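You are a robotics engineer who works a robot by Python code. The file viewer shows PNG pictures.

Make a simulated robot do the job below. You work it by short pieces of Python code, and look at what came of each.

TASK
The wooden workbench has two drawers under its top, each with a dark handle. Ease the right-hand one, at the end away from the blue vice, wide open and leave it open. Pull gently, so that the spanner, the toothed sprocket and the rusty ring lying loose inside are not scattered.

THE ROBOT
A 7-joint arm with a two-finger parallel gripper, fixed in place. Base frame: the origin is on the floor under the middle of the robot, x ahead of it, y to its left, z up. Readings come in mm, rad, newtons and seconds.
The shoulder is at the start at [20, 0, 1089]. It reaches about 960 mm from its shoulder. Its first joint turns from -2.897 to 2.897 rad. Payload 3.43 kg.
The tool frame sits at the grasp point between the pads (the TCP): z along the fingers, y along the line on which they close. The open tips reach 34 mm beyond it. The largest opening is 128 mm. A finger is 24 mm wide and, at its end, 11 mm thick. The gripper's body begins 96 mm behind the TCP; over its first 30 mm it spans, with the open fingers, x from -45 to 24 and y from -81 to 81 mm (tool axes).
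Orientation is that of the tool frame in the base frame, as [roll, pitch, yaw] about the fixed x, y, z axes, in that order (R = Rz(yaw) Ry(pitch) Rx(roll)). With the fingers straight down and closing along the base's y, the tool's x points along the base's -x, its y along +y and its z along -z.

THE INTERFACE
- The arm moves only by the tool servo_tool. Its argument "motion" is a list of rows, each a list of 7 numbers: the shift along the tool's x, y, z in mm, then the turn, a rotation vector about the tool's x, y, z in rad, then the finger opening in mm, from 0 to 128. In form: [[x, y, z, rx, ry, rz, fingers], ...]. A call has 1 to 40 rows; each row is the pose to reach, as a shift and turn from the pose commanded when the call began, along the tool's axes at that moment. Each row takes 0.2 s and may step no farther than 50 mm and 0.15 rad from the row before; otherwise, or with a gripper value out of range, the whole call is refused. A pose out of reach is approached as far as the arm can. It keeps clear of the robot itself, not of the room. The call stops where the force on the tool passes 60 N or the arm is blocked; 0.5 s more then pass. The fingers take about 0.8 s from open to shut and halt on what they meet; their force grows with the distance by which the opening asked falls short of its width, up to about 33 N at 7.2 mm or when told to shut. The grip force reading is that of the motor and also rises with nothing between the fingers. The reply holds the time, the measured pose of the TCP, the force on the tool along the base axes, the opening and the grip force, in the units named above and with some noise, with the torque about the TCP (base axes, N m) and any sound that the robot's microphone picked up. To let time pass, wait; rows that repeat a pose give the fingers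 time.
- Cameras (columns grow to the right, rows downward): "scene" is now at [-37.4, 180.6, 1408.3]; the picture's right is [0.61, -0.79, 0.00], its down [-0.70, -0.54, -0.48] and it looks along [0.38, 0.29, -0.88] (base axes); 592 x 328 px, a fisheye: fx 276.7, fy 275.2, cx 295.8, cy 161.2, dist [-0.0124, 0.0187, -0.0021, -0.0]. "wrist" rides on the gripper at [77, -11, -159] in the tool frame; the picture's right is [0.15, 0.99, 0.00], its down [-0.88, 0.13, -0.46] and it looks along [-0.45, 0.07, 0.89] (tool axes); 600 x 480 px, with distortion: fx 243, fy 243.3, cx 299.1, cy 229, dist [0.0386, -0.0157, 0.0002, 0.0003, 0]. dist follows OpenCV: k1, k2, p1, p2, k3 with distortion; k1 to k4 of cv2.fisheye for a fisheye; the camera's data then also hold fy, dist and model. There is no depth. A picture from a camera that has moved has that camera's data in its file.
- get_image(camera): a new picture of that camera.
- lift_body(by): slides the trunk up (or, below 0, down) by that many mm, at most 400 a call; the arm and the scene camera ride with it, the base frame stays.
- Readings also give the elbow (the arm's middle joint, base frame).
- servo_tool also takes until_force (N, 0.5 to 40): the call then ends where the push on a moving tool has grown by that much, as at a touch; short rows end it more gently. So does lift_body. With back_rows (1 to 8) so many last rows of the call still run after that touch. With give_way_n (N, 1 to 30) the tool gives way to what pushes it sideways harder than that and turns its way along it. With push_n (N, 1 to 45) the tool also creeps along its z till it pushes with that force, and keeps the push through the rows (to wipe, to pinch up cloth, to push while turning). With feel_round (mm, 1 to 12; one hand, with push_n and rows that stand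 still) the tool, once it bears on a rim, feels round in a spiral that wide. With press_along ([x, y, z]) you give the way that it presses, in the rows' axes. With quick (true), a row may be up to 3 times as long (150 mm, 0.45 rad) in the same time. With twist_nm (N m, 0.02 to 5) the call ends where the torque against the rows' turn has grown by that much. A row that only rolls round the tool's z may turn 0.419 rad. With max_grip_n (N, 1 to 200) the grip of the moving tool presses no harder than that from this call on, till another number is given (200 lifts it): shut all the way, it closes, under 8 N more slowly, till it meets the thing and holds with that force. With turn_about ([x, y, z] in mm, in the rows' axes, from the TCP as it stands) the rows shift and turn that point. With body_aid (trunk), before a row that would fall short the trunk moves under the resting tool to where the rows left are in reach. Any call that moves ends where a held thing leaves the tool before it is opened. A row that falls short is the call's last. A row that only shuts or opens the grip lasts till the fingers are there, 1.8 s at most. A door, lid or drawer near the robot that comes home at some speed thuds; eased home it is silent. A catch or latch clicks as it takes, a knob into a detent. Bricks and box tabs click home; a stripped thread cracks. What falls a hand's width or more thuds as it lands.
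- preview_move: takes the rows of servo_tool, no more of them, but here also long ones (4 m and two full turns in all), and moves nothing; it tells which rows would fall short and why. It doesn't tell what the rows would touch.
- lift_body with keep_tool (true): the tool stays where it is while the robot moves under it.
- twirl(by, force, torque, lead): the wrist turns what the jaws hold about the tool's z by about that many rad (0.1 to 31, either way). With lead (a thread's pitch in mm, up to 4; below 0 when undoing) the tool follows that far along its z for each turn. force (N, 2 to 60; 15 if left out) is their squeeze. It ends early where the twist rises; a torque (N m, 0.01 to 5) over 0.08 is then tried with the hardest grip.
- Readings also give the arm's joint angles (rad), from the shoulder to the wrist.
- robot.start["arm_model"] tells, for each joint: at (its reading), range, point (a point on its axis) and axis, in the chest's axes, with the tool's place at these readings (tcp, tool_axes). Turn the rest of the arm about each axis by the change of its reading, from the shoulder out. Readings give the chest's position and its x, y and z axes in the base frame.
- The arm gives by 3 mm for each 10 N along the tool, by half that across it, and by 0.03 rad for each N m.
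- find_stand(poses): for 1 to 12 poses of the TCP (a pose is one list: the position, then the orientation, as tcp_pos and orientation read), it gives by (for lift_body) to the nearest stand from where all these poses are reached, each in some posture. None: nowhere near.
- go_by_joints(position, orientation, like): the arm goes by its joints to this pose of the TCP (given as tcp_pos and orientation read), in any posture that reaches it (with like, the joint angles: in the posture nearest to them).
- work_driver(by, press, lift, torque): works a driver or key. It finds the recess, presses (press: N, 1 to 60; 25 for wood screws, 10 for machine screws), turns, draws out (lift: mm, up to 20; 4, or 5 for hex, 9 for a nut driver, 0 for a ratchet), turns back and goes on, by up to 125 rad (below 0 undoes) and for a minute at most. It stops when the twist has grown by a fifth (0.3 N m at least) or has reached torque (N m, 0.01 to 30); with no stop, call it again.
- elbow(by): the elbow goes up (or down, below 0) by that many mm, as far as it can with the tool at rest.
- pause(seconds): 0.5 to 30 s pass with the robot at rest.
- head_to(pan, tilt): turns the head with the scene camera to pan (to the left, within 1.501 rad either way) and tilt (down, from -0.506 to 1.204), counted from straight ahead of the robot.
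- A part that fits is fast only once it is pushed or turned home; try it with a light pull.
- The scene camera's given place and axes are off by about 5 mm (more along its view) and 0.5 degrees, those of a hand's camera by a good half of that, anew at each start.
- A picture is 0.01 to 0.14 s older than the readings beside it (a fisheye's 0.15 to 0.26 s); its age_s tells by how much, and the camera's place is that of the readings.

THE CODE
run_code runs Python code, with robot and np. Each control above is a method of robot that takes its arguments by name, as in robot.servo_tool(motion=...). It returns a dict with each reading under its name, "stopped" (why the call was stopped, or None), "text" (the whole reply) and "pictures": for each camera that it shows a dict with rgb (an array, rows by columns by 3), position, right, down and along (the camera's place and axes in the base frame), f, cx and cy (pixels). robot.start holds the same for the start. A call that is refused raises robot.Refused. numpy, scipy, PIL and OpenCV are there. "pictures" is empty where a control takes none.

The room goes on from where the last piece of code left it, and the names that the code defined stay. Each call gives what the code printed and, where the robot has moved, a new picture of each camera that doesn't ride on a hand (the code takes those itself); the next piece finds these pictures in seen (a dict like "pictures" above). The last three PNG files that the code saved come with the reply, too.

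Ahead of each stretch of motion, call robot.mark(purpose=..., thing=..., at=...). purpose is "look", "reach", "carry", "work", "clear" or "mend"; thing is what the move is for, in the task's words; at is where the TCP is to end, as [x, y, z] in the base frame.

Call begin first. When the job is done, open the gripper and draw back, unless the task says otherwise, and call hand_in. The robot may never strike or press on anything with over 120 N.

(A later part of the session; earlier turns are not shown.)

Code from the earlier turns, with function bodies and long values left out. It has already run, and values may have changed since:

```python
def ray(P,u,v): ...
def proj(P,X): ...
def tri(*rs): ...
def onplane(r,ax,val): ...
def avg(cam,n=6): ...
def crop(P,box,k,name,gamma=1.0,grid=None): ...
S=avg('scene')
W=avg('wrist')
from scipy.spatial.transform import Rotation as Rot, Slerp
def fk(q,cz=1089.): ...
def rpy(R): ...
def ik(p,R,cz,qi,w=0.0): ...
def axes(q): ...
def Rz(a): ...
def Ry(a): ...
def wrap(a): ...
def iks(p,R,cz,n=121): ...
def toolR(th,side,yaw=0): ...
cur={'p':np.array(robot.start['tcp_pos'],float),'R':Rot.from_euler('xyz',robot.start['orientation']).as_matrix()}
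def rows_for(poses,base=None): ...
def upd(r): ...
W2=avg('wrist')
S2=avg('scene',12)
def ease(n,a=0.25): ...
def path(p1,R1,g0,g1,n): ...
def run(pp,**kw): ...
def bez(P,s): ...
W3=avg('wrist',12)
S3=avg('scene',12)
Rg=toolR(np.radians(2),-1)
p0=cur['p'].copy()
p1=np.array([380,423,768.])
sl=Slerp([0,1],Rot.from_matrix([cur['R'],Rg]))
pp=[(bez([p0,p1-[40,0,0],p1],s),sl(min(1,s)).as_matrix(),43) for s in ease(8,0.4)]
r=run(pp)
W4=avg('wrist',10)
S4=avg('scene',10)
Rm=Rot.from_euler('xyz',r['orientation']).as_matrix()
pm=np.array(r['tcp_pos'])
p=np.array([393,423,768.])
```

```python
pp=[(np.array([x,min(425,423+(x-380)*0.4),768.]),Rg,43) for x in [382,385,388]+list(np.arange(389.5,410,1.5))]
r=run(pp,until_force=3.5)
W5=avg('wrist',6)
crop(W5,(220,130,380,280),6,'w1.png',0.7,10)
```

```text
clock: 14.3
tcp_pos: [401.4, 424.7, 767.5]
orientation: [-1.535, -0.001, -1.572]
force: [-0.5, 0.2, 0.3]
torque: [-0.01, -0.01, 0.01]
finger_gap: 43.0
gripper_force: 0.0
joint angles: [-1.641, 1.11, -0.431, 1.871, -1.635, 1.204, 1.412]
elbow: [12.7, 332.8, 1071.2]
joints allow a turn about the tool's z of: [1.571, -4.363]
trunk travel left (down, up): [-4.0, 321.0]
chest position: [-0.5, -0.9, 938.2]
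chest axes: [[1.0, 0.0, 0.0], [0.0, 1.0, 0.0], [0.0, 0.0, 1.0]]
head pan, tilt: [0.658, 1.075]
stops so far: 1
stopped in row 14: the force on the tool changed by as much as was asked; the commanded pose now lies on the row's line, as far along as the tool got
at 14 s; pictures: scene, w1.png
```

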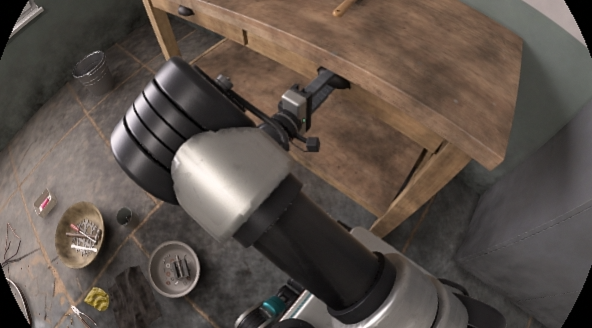

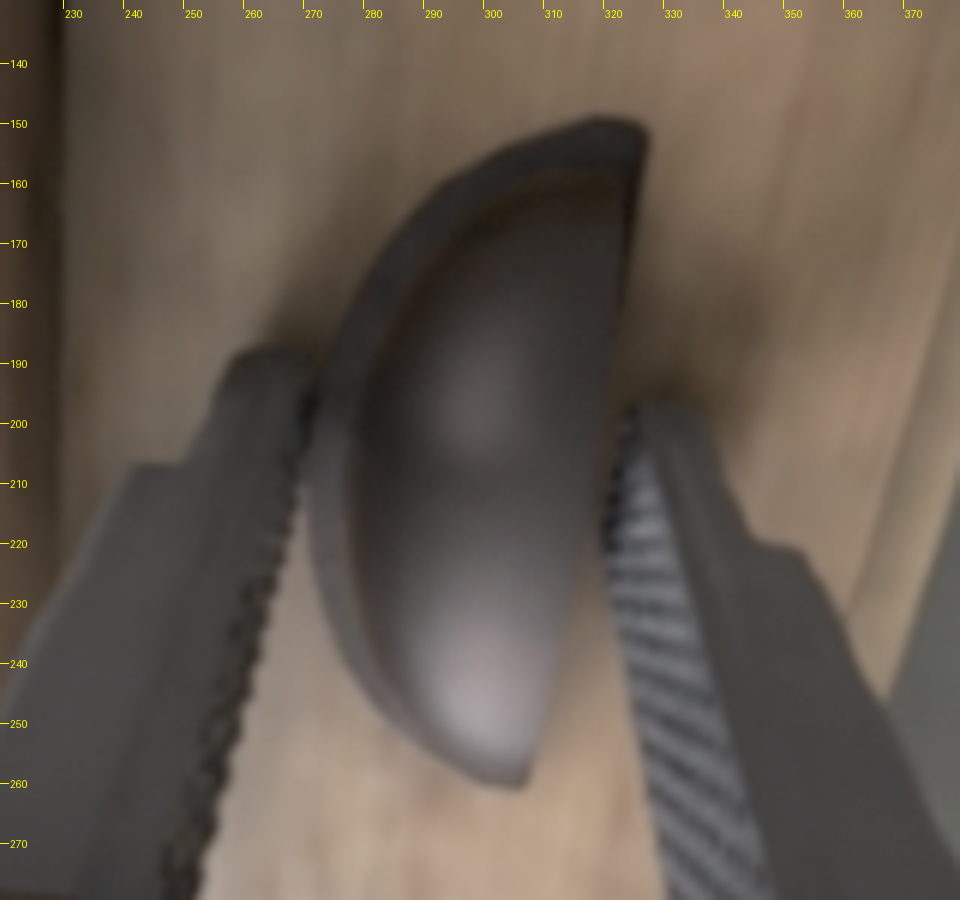

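```python
cur['R']=Rg;cur['p']=np.array([401.4,425,768.])
r=run([(np.array([400.4,425,768.5]),Rg,0)]*6)
W6=avg('wrist',6)
crop(W6,(220,130,380,280),6,'w1.png',0.7,10)
```

```text
clock: 15.6
tcp_pos: [402.0, 424.8, 769.7]
orientation: [-1.532, -0.001, -1.574]
force: [3.0, 0.1, 2.3]
mean force: [2.81, 0.15, 2.31]
torque: [-0.05, 0.11, -0.14]
finger_gap: 33.3
gripper_force: 33.7
joint angles: [-1.641, 1.11, -0.433, 1.871, -1.635, 1.208, 1.412]
elbow: [11.0, 335.8, 1068.8]
joints allow a turn about the tool's z of: [1.571, -4.363]
trunk travel left (down, up): [-4.0, 321.0]
chest position: [-0.5, -1.0, 938.2]
chest axes: [[1.0, 0.0, 0.0], [0.0, 1.0, 0.0001], [0.0, -0.0001, 1.0]]
head pan, tilt: [0.658, 1.075]
stops so far: 1
at 16 s; pictures: scene, w1.png
```

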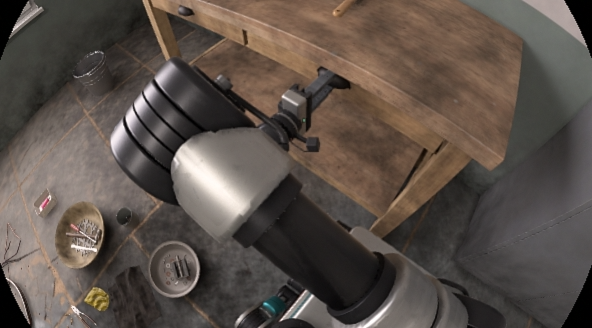

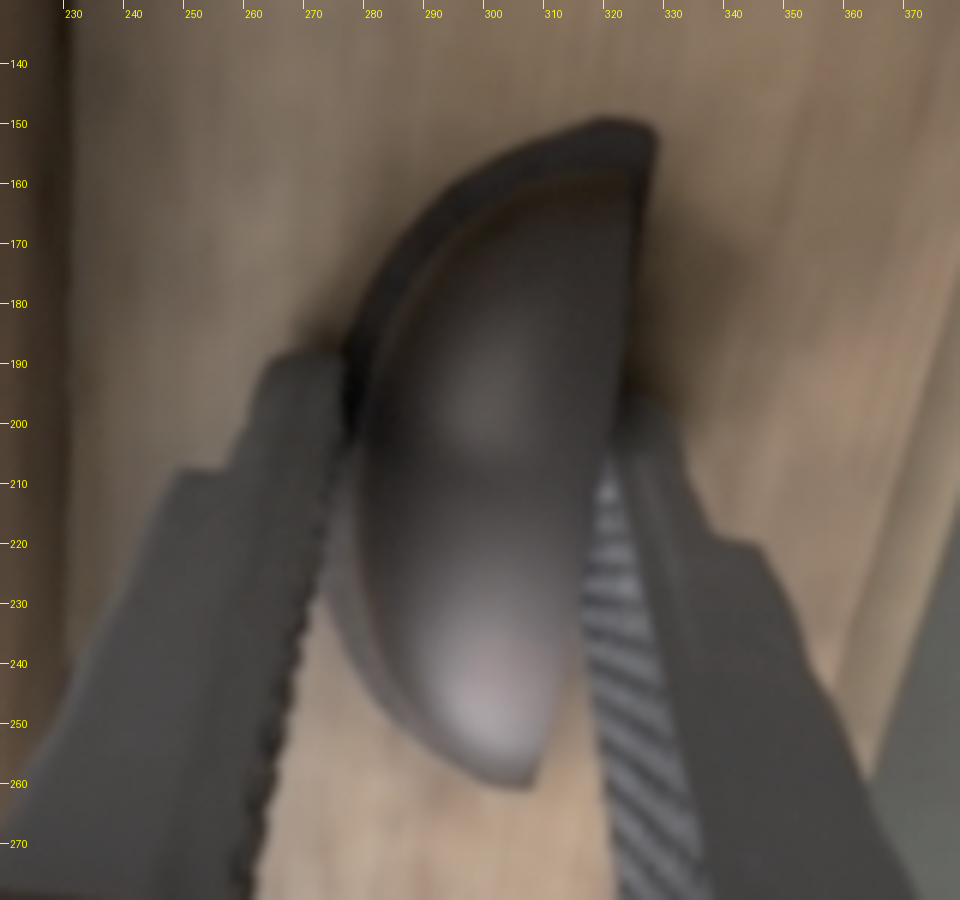

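```python
robot.mark(purpose="work",thing="right-hand drawer, by its dark handle",at=[80,425,769])
ds=np.cumsum([1,2,3,4]+[5]*28)
pp=[(np.array([400.4-d,425,769.]),Rg,0) for d in ds]
r=run(pp,until_force=25)
W7=avg('wrist',6);S7=avg('scene',8)
crop(W7,(220,130,380,280),6,'w1.png',0.7,10)
crop(S7,(180,0,500,220),5,'s1.png',0.8,20)
```

```text
clock: 22.6
tcp_pos: [252.6, 424.7, 769.0]
orientation: [-1.531, 0.0, -1.575]
force: [5.2, 0.7, 3.0]
torque: [0.02, 0.03, -0.05]
finger_gap: 33.3
gripper_force: 32.8
joint angles: [-1.806, 1.042, -0.218, 1.934, -1.417, 1.449, 1.372]
elbow: [-49.4, 321.4, 1093.1]
joints allow a turn about the tool's z of: [0.175, -4.363]
trunk travel left (down, up): [-4.0, 321.0]
chest position: [-0.4, -1.0, 938.4]
chest axes: [[1.0, 0.0, -0.0002], [0.0, 1.0, 0.0001], [0.0002, -0.0001, 1.0]]
head pan, tilt: [0.658, 1.075]
stops so far: 1
at 23 s; pictures: scene, w1.png, s1.png
```

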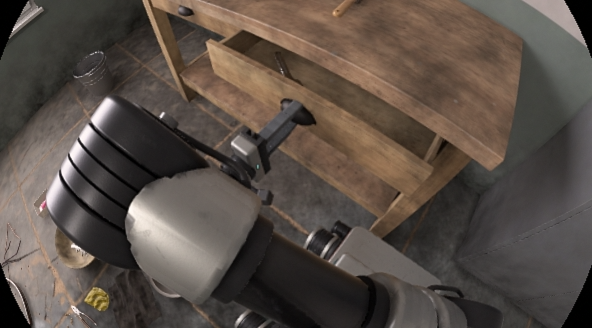

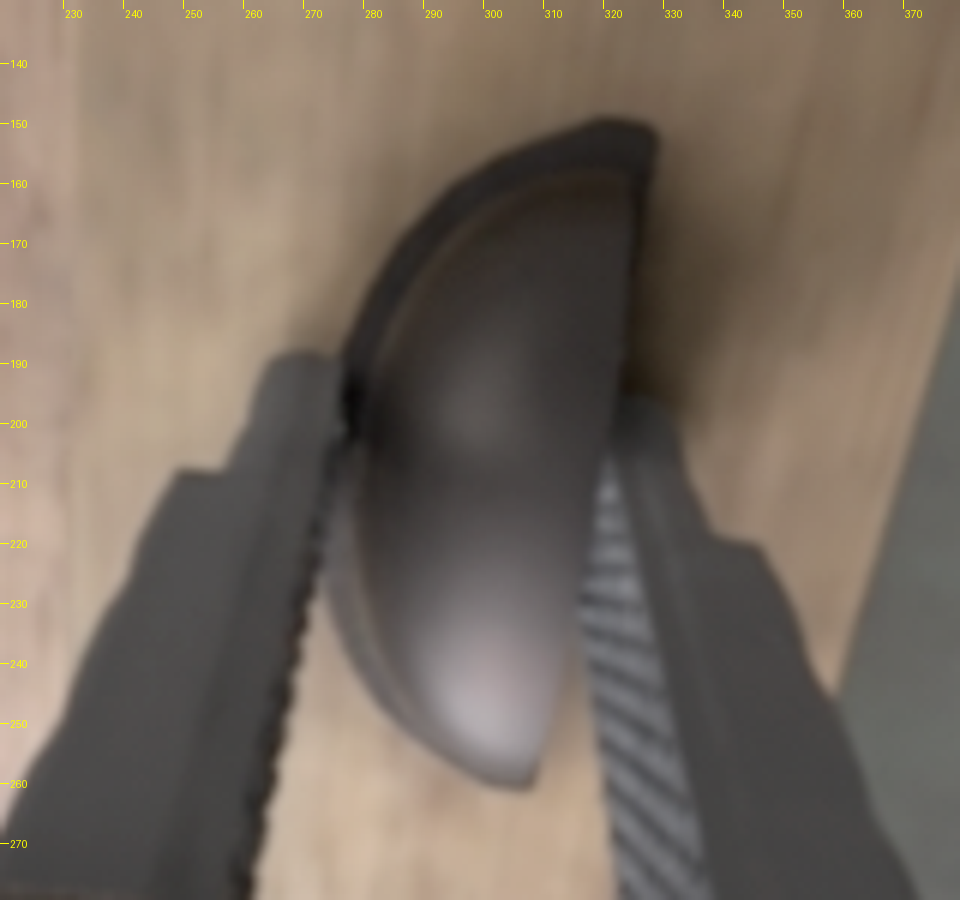

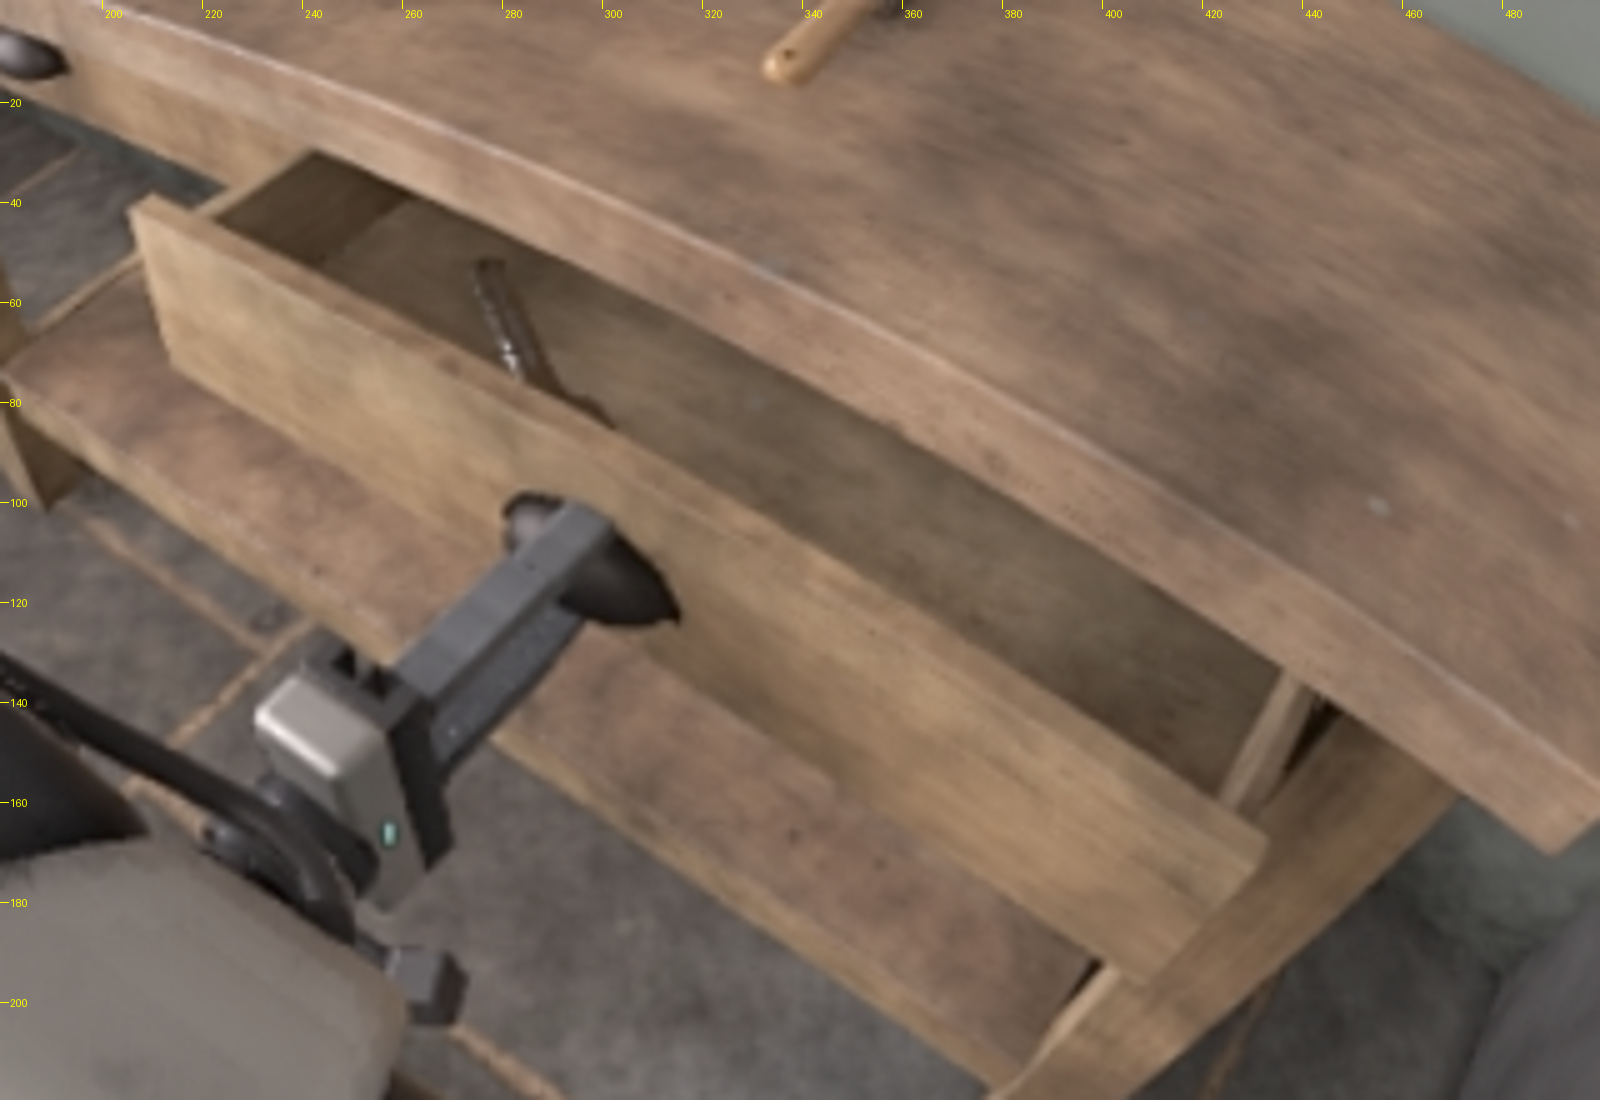

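```python
print('drawer corners',onplane(ray(S7,430.5,173),0,284),onplane(ray(S7,408.5,196),0,284),onplane(ray(S7,205.5,41.5),0,284))
print(robot.preview_move(motion=rows_for([(cur['p']-[dx,0,0],Rg,0) for dx in range(10,260,10)]))['text'])
crop(S7,(280,190,592,328),5,'s1.png',0.7,20)
crop(W7,(0,0,600,480),2,'w1.png',0.7,20)
for x in (250,200,150,100,70): print(x,proj(S7,[[x,108,712],[x,108,828]]).tolist())
```

```text
drawer corners [284.  106.  825.7] [284.  106.5 705.8] [284.  729.3 834.8]
would fall short: row 22, 23, 24, 25 (row 22: the arm would meet the robot's body; short by 13.0 mm and 0.0 rad; another posture of the arm reaches the last pose; with body_aid the robot looks for a place from which the rows are in reach)
250 [[402.28162407470404, 206.24281098746775], [423.3752386339466, 185.16909612497395]]
200 [[391.5711694290851, 224.2095194432877], [412.0305553737557, 206.2184069625115]]
150 [[379.72743093213325, 243.14258664870871], [398.93987665947446, 229.03317237910977]]
100 [[366.7631096405764, 262.8540065698226], [384.01348943786536, 253.38138452083712]]
70 [[358.4735056405535, 274.95083273546464], [374.1818470573699, 268.5640914978389]]
at 23 s; pictures: scene, s1.png, w1.png
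```

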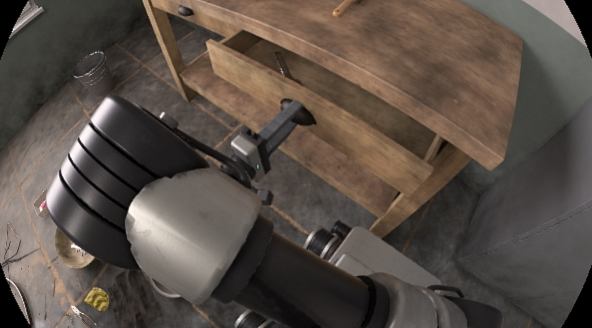

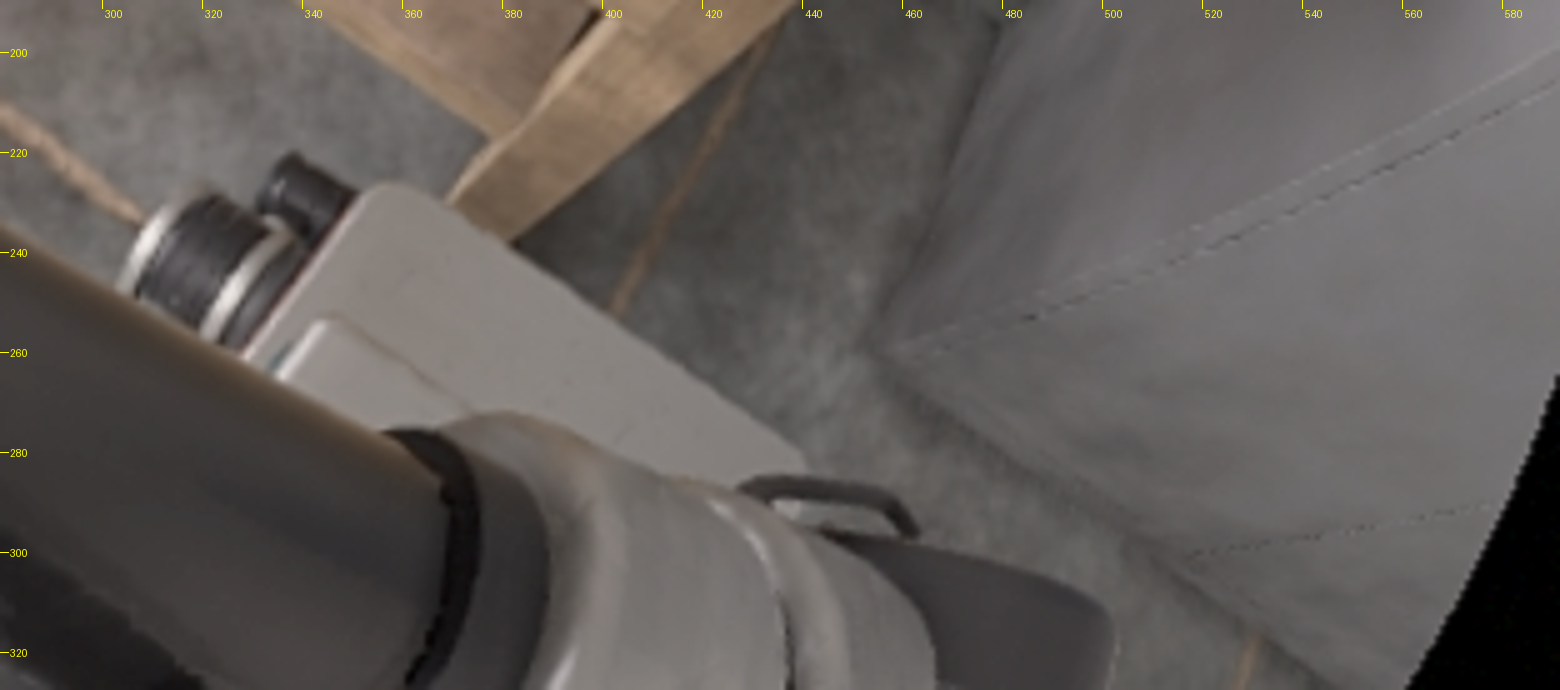

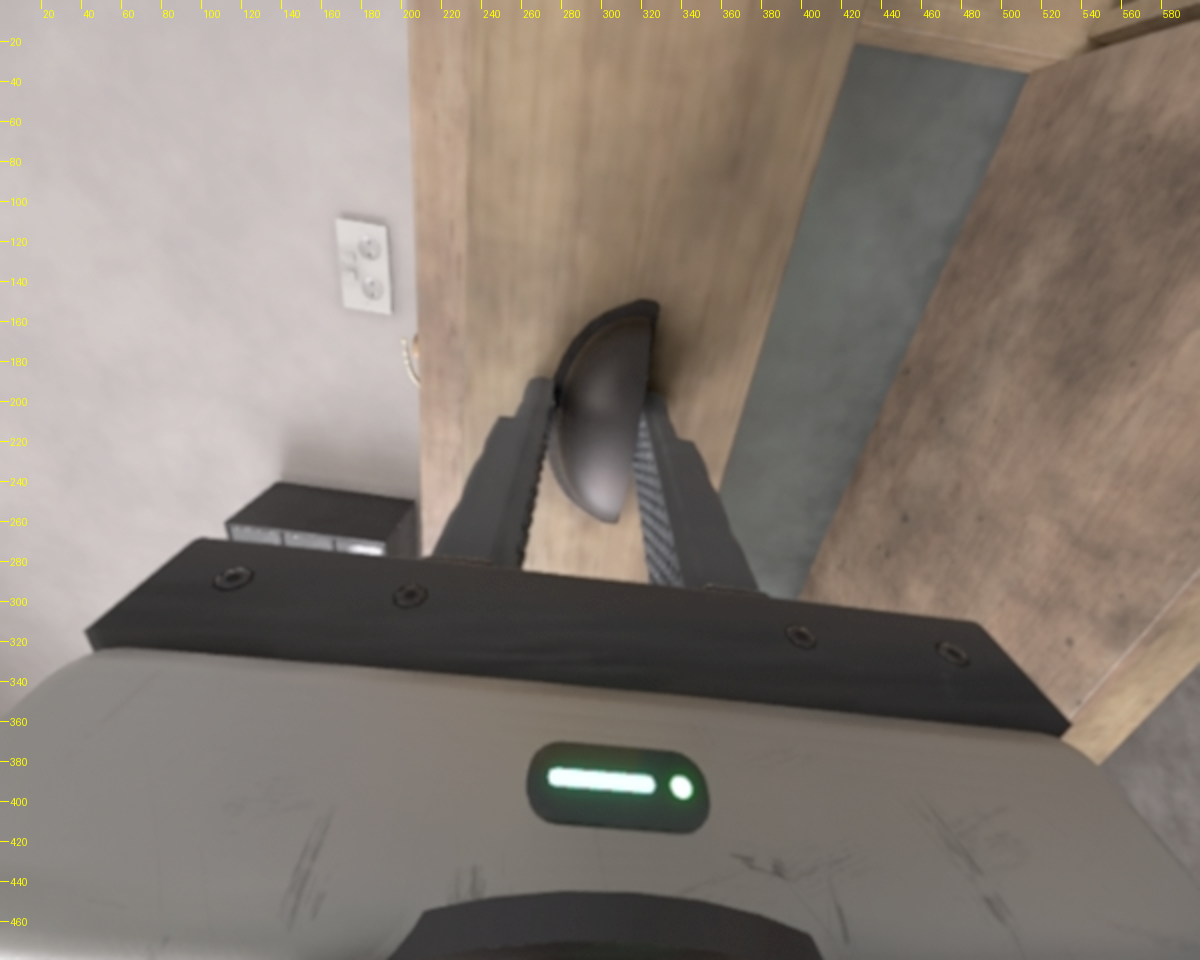

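```python
print('pedestal top corner',[onplane(ray(S7,344,253),0,x) for x in (85,90,100)])
ds=np.cumsum([1,2,3,4]+[5]*30+[4,3,2,1])
pp=[(np.array([250.4-d,425,769.5]),Rg,0) for d in ds]
r=run(pp,until_force=8)
W8=avg('wrist',6);S8=avg('scene',8)
crop(W8,(0,0,600,480),2,'w1.png',0.7,20)
crop(S8,(130,0,520,300),4,'s1.png',0.8,20)
```

```text
pedestal top corner [array([ 85. , 158.8, 734.3]), array([ 90. , 157.9, 712.8]), array([100. , 156.2, 669.8])]
clock: 30.6
tcp_pos: [83.0, 423.8, 769.7]
orientation: [-1.529, -0.001, -1.575]
force: [5.5, -0.9, 0.6]
torque: [0.03, -0.12, -0.12]
finger_gap: 33.3
gripper_force: 32.7
joint angles: [-1.773, 1.089, 0.26, 1.792, -1.311, 1.913, 1.374]
elbow: [-55.8, 327.7, 1077.3]
joints allow a turn about the tool's z of: [0.175, -4.363]
trunk travel left (down, up): [-4.0, 321.0]
chest position: [0.1, -0.3, 940.5]
chest axes: [[1.0, 0.0, -0.0002], [0.0, 1.0, 0.0], [0.0002, 0.0, 1.0]]
head pan, tilt: [0.658, 1.075]
stops so far: 1
at 31 s; pictures: scene, w1.png, s1.png
```

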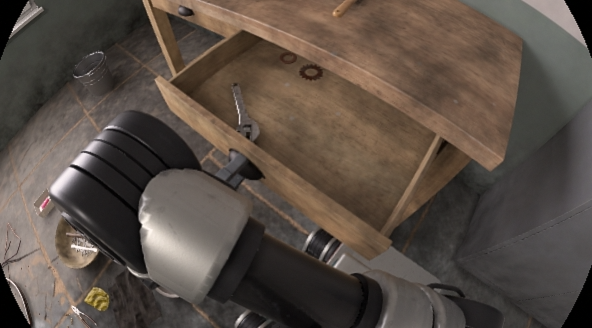

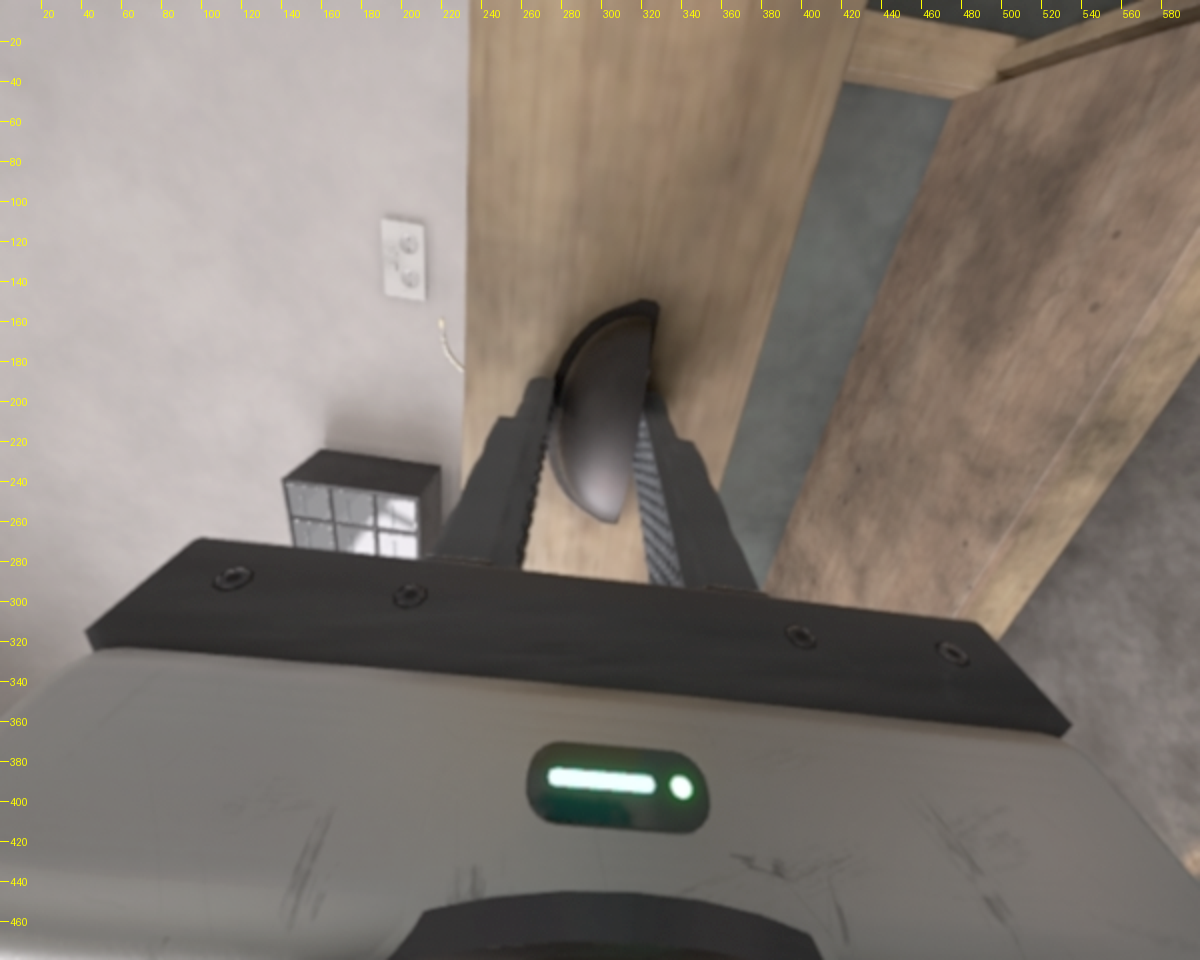

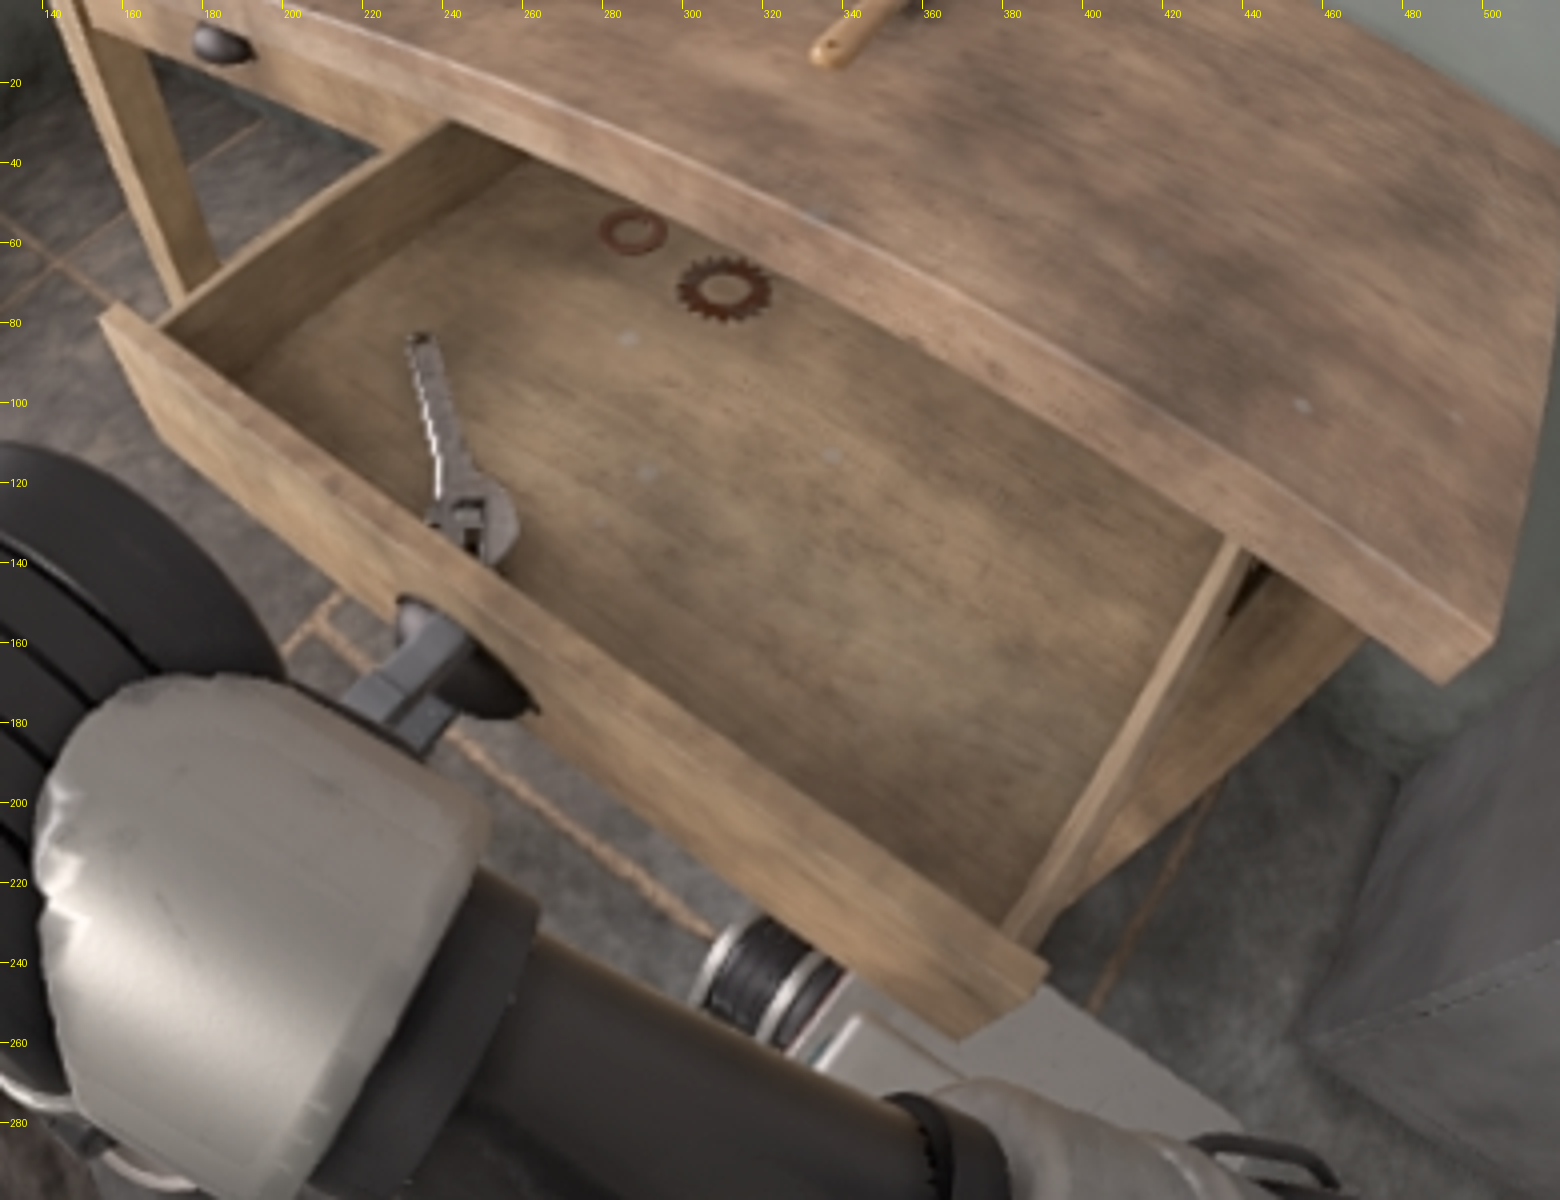

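```python
crop(S,(270,215,460,328),8,'s1.png',0.8,10)
crop(W,(0,0,220,200),5,'w1.png',0.8,10)
for z in (800,840,880,920):
    print(z-150,[round(float(np.linalg.norm(onplane(ray(S,*p),2,z)[:2]-[20,0]))) for p in [(361,324),(370,305),(385,296),(400,293),(418,296)]],onplane(ray(S,344,253),2,z),onplane(ray(S,400,292),2,z))
for y in (100,130,158): print(y,onplane(ray(W2,77,86),1,y),onplane(ray(W2,0,85),1,y))
print(tri(ray(S,344,253),ray(W,77,86)))
```

```text
650 [40, 44, 60, 80, 108] [104.2 155.4 800. ] [101.7  -3.5 800. ]
690 [49, 51, 58, 71, 92] [ 94.9 157.1 840. ] [ 92.5   8.6 840. ]
730 [58, 59, 59, 65, 78] [ 85.6 158.8 880. ] [ 83.4  20.7 880. ]
770 [68, 67, 63, 62, 66] [ 76.3 160.4 920. ] [ 74.2  32.8 920. ]
100 [ 92.3 100.  629.9] [ 95.5 100.  720.5]
130 [ 89.8 130.  668.6] [ 92.6 130.  749.3]
158 [ 87.5 158.  704.8] [ 90.  158.  776.1]
(array([ 89.7, 158.1, 855.1]), [1.7, 1.7])
at 31 s; pictures: s1.png, w1.png
```

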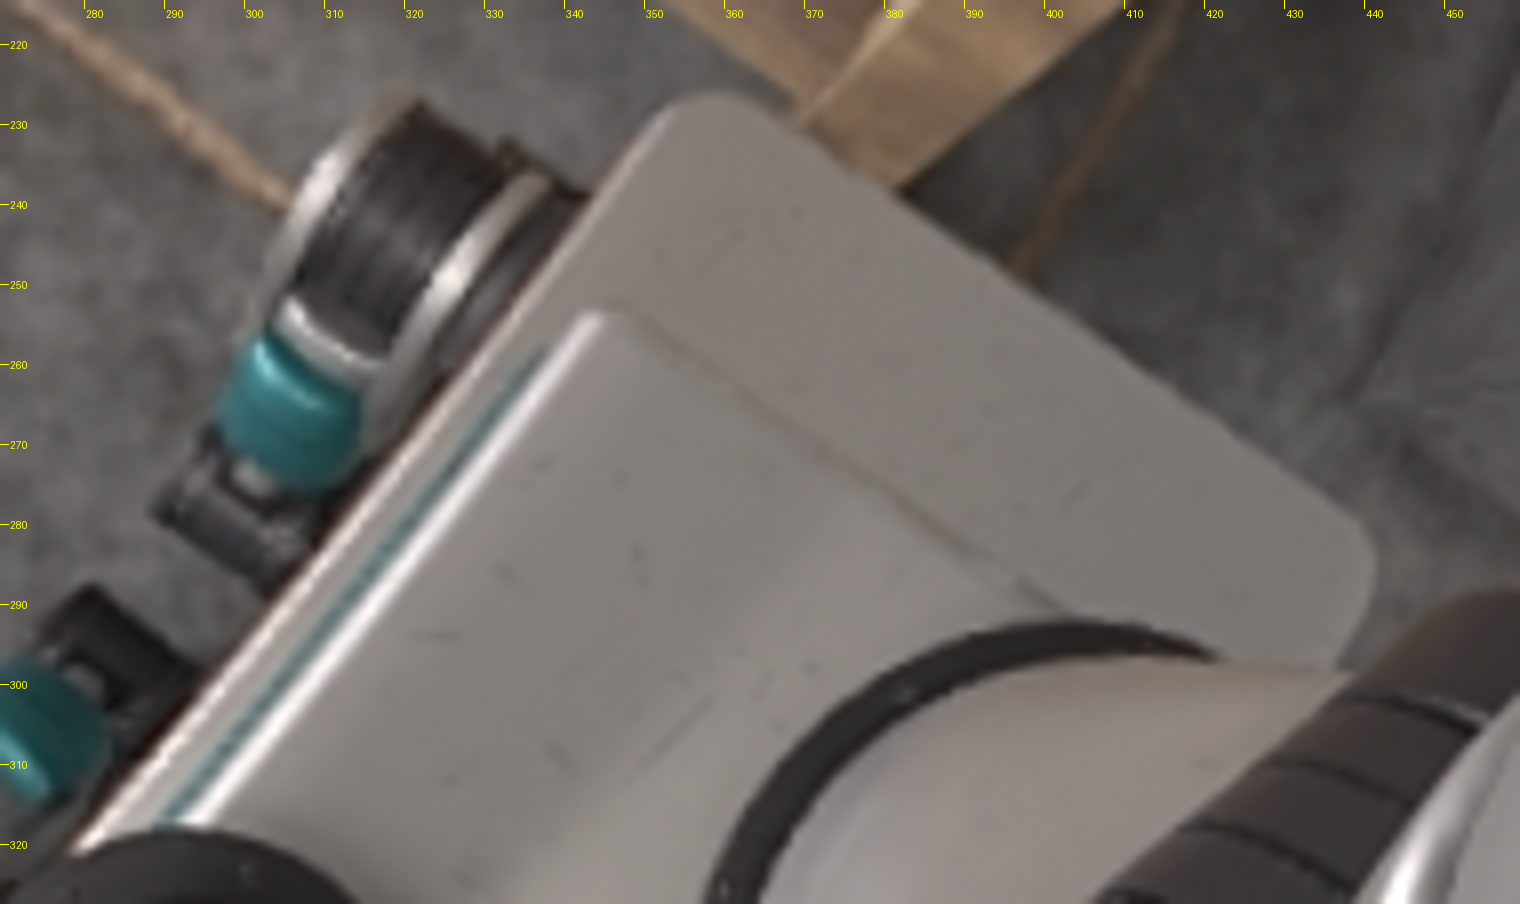

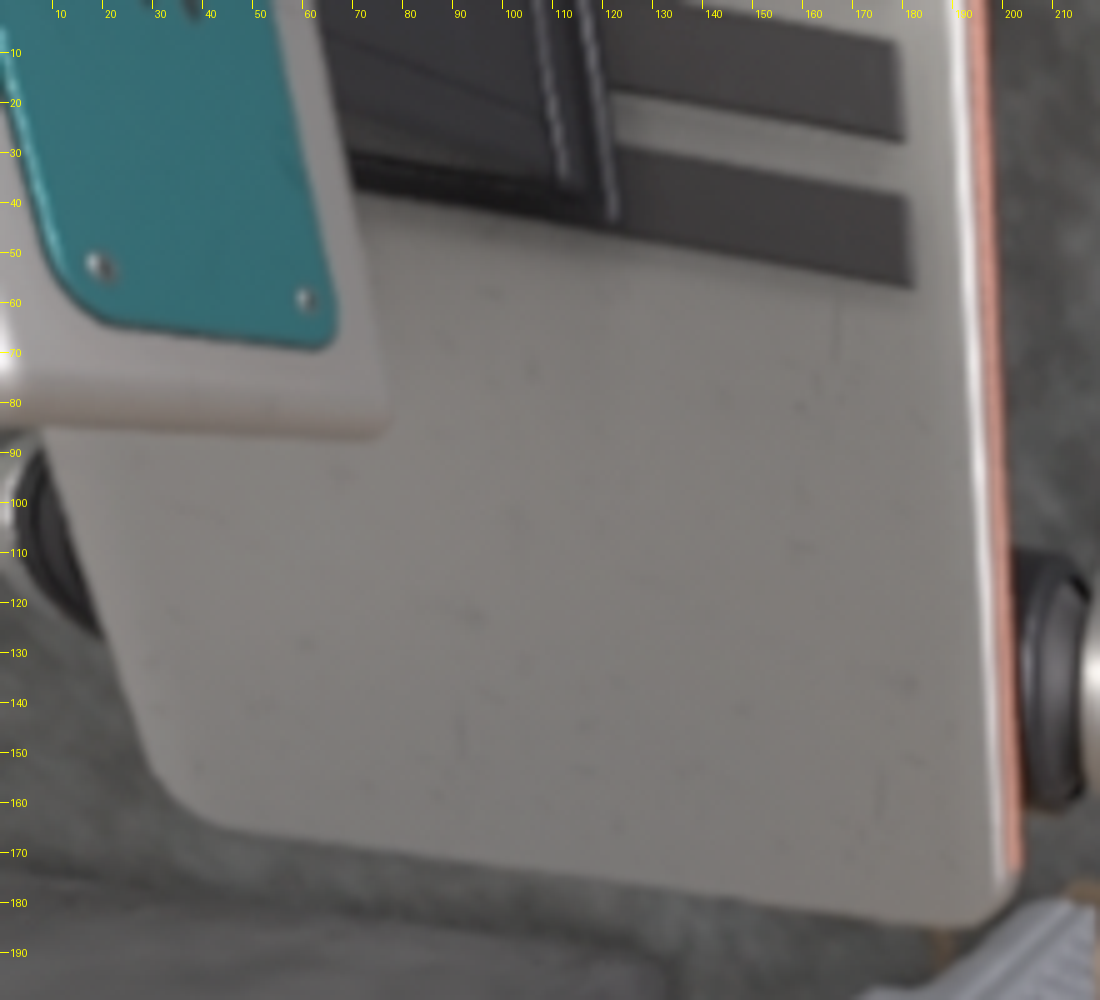

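```python
for cz in (940,980,1020,1060,1090,1120,1160,1200,1250):
    out=[]
    for deg,x in ((2,82),(2,40),(2,10),(-4,10),(-4,-20),(-10,-50)):
        R=toolR(np.radians(deg),-1)
        o=[t for t in iks(np.array([x,425,769.]),R,cz,401) if t[2][1]>0 and t[2][5]>0 and abs(t[2][2])<1.4]
        b=min(o,key=lambda t:abs(t[2][0]+1.79));out.append((round(float(b[2][1]),2),round(float(b[2][5]),2)))
    print(cz,out)
print('things',[onplane(ray(S8,*p),2,725) for p in [(288,57),(310.5,71.5),(234.5,84)]],onplane(ray(S7,277.5,52.5),2,725))
print('far corner',tri(ray(S,503,68),ray(S2,522,40)))
print(robot.preview_move(motion=rows_for([(cur['p']-[dx,0,0],Rg,0) for dx in range(5,100,5)]))['text'])
```

```text
940 [(1.08, 1.89), (1.12, 2.0), (1.16, 2.09), (1.1, 1.99), (1.14, 2.08), (1.14, 2.07)]
980 [(1.18, 1.89), (1.22, 1.99), (1.27, 2.09), (1.2, 1.99), (1.24, 2.07), (1.23, 2.06)]
1020 [(1.29, 1.88), (1.33, 1.99), (1.37, 2.08), (1.3, 1.98), (1.35, 2.07), (1.33, 2.05)]
1060 [(1.4, 1.88), (1.44, 2.0), (1.48, 2.09), (1.41, 1.98), (1.46, 2.07), (1.44, 2.06)]
1090 [(1.48, 1.88), (1.52, 2.0), (1.56, 2.08), (1.49, 1.98), (1.54, 2.07), (1.52, 2.06)]
1120 [(1.56, 1.88), (1.61, 2.0), (1.65, 2.1), (1.57, 1.98), (1.63, 2.09), (1.61, 2.06)]
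1160 [(1.68, 1.89), (1.73, 2.02), (1.78, 2.1), (1.69, 1.99), (1.75, 2.1), (1.74, 2.08)]
1200 [(1.81, 1.9), (1.86, 2.03), (1.92, 2.13), (1.82, 2.01), (1.9, 2.12), (1.87, 2.1)]
1250 [(1.99, 1.92), (2.07, 2.06), (2.19, 2.17), (2.02, 2.04), (2.14, 2.17), (2.12, 2.16)]
things [array([455.2, 590.2, 725. ]), array([443.4, 500. , 725. ]), array([279.9, 637.4, 725. ])] [452.8 628.6 725. ]
far corner (array([1012. ,  -22.4,  861.6]), [1.0, 1.0])
would fall short: row 9, 10, 11, 12, 13, 14, 15, 16, 17, 18, 19 (row 9: the arm would meet the robot's body; short by 7.0 mm and 0.0 rad; another posture of the arm reaches the last pose; with body_aid the robot looks for a place from which the rows are in reach)
at 31 s; pictures: scene
```

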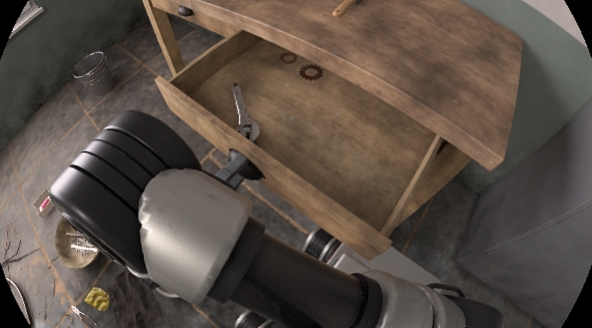

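```python
print('column foot',onplane(ray(W,122,43),2,550))
robot.mark(purpose="work",thing="right-hand drawer (raise the trunk out of its way while holding the handle)",at=[82,425,769])
r=robot.lift_body(by=170,keep_tool=True,until_force=25);print(r['text'])
W9=avg('wrist',6);S9=avg('scene',8)
crop(W9,(220,130,380,280),6,'w1.png',0.7,10)
crop(S9,(130,0,520,328),4,'s1.png',0.8,20)
```

```text
column foot [ 21.3  25.1 550. ]
clock: 34.4
tcp_pos: [82.5, 423.8, 769.7]
orientation: [-1.529, -0.002, -1.577]
force: [4.7, -0.2, 0.5]
torque: [0.0, -0.11, -0.09]
finger_gap: 33.3
gripper_force: 33.5
joint angles: [-1.785, 1.22, 0.244, 1.707, -1.318, 1.894, 1.417]
elbow: [-63.4, 341.3, 1083.9]
out of reach, approached as far as the arm can: row 1
trunk travel left (down, up): [-57.0, 268.0]
chest position: [0.5, 0.4, 992.1]
chest axes: [[1.0, 0.0, -0.0002], [0.0, 1.0, 0.0], [0.0002, 0.0, 1.0]]
head pan, tilt: [0.658, 1.075]
stops so far: 1
at 34 s; pictures: scene, w1.png, s1.png
```

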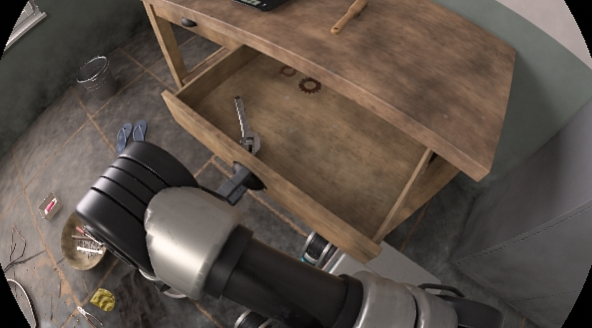

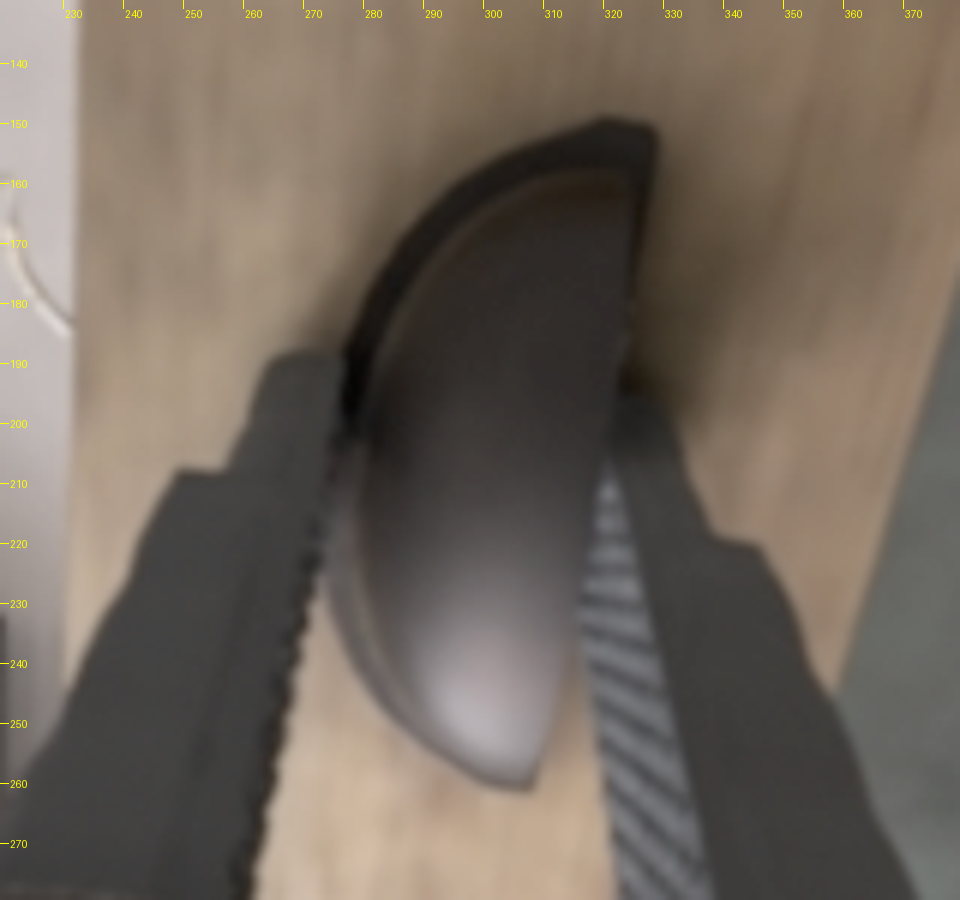

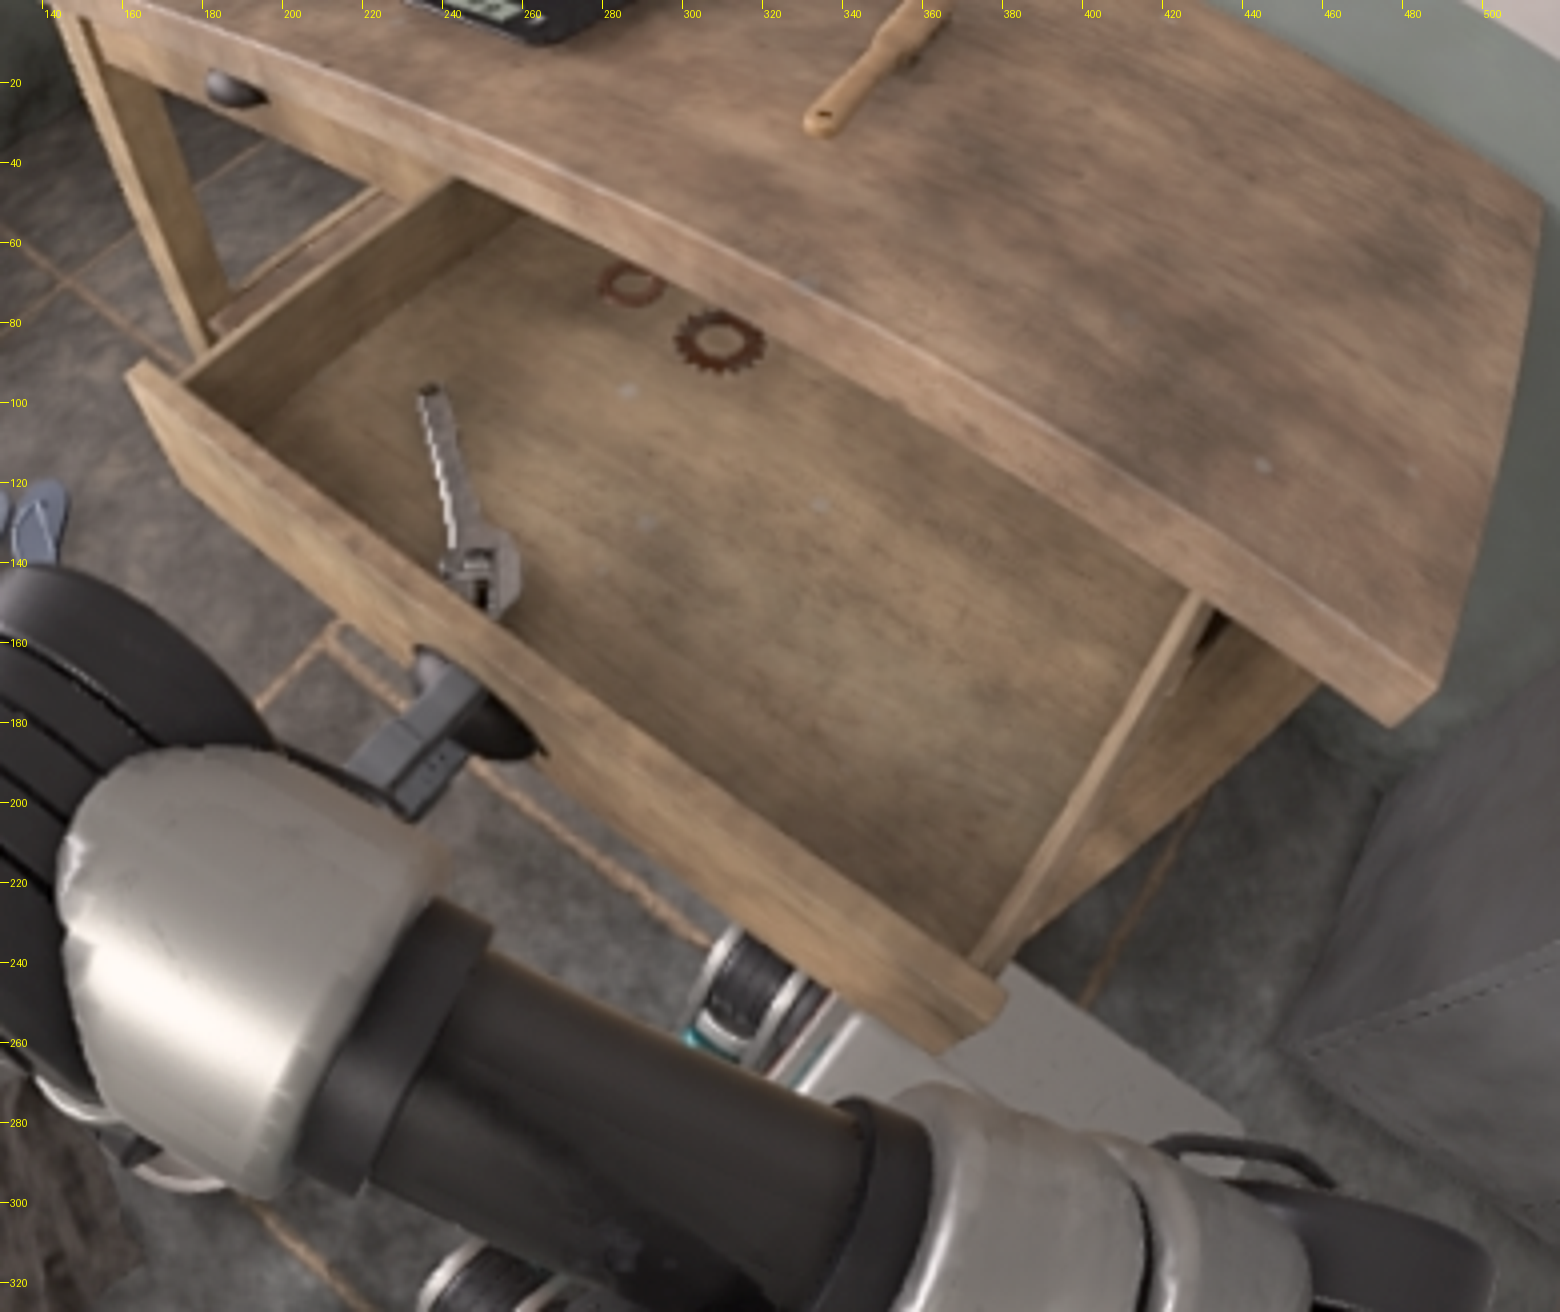

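```python
print(robot.preview_move(motion=rows_for([(cur['p']-[dx,0,0],Rg,0) for dx in range(5,100,5)]))['text'])
r=robot.lift_body(by=110,keep_tool=True,until_force=25);print(r['text'])
W9=avg('wrist',6);S9=avg('scene',8)
crop(W9,(220,130,380,280),6,'w1.png',0.7,10)
crop(S9,(130,0,520,328),4,'s1.png',0.8,20)
```

```text
would fall short: row 9, 10, 11, 12, 13, 14, 15, 16, 17, 18, 19 (row 9: the arm would meet the robot's body; short by 3.0 mm and 0.0 rad; the last pose is in reach with the trunk moved by -50.0 mm; with body_aid the robot looks for a place from which the rows are in reach)
clock: 35.1
tcp_pos: [81.4, 424.9, 767.7]
orientation: [-1.529, -0.002, -1.577]
force: [4.0, -0.5, 0.0]
torque: [0.0, -0.29, -0.15]
finger_gap: 33.3
gripper_force: 33.1
joint angles: [-1.787, 1.229, 0.243, 1.702, -1.319, 1.894, 1.419]
elbow: [-63.9, 341.8, 1085.8]
out of reach, approached as far as the arm can: row 1
trunk travel left (down, up): [-61.0, 264.0]
chest position: [-0.0, 0.0, 994.2]
chest axes: [[1.0, 0.0, -0.0002], [0.0, 1.0, 0.0001], [0.0002, -0.0001, 1.0]]
head pan, tilt: [0.658, 1.075]
stops so far: 1
at 35 s; pictures: scene, w1.png, s1.png
```

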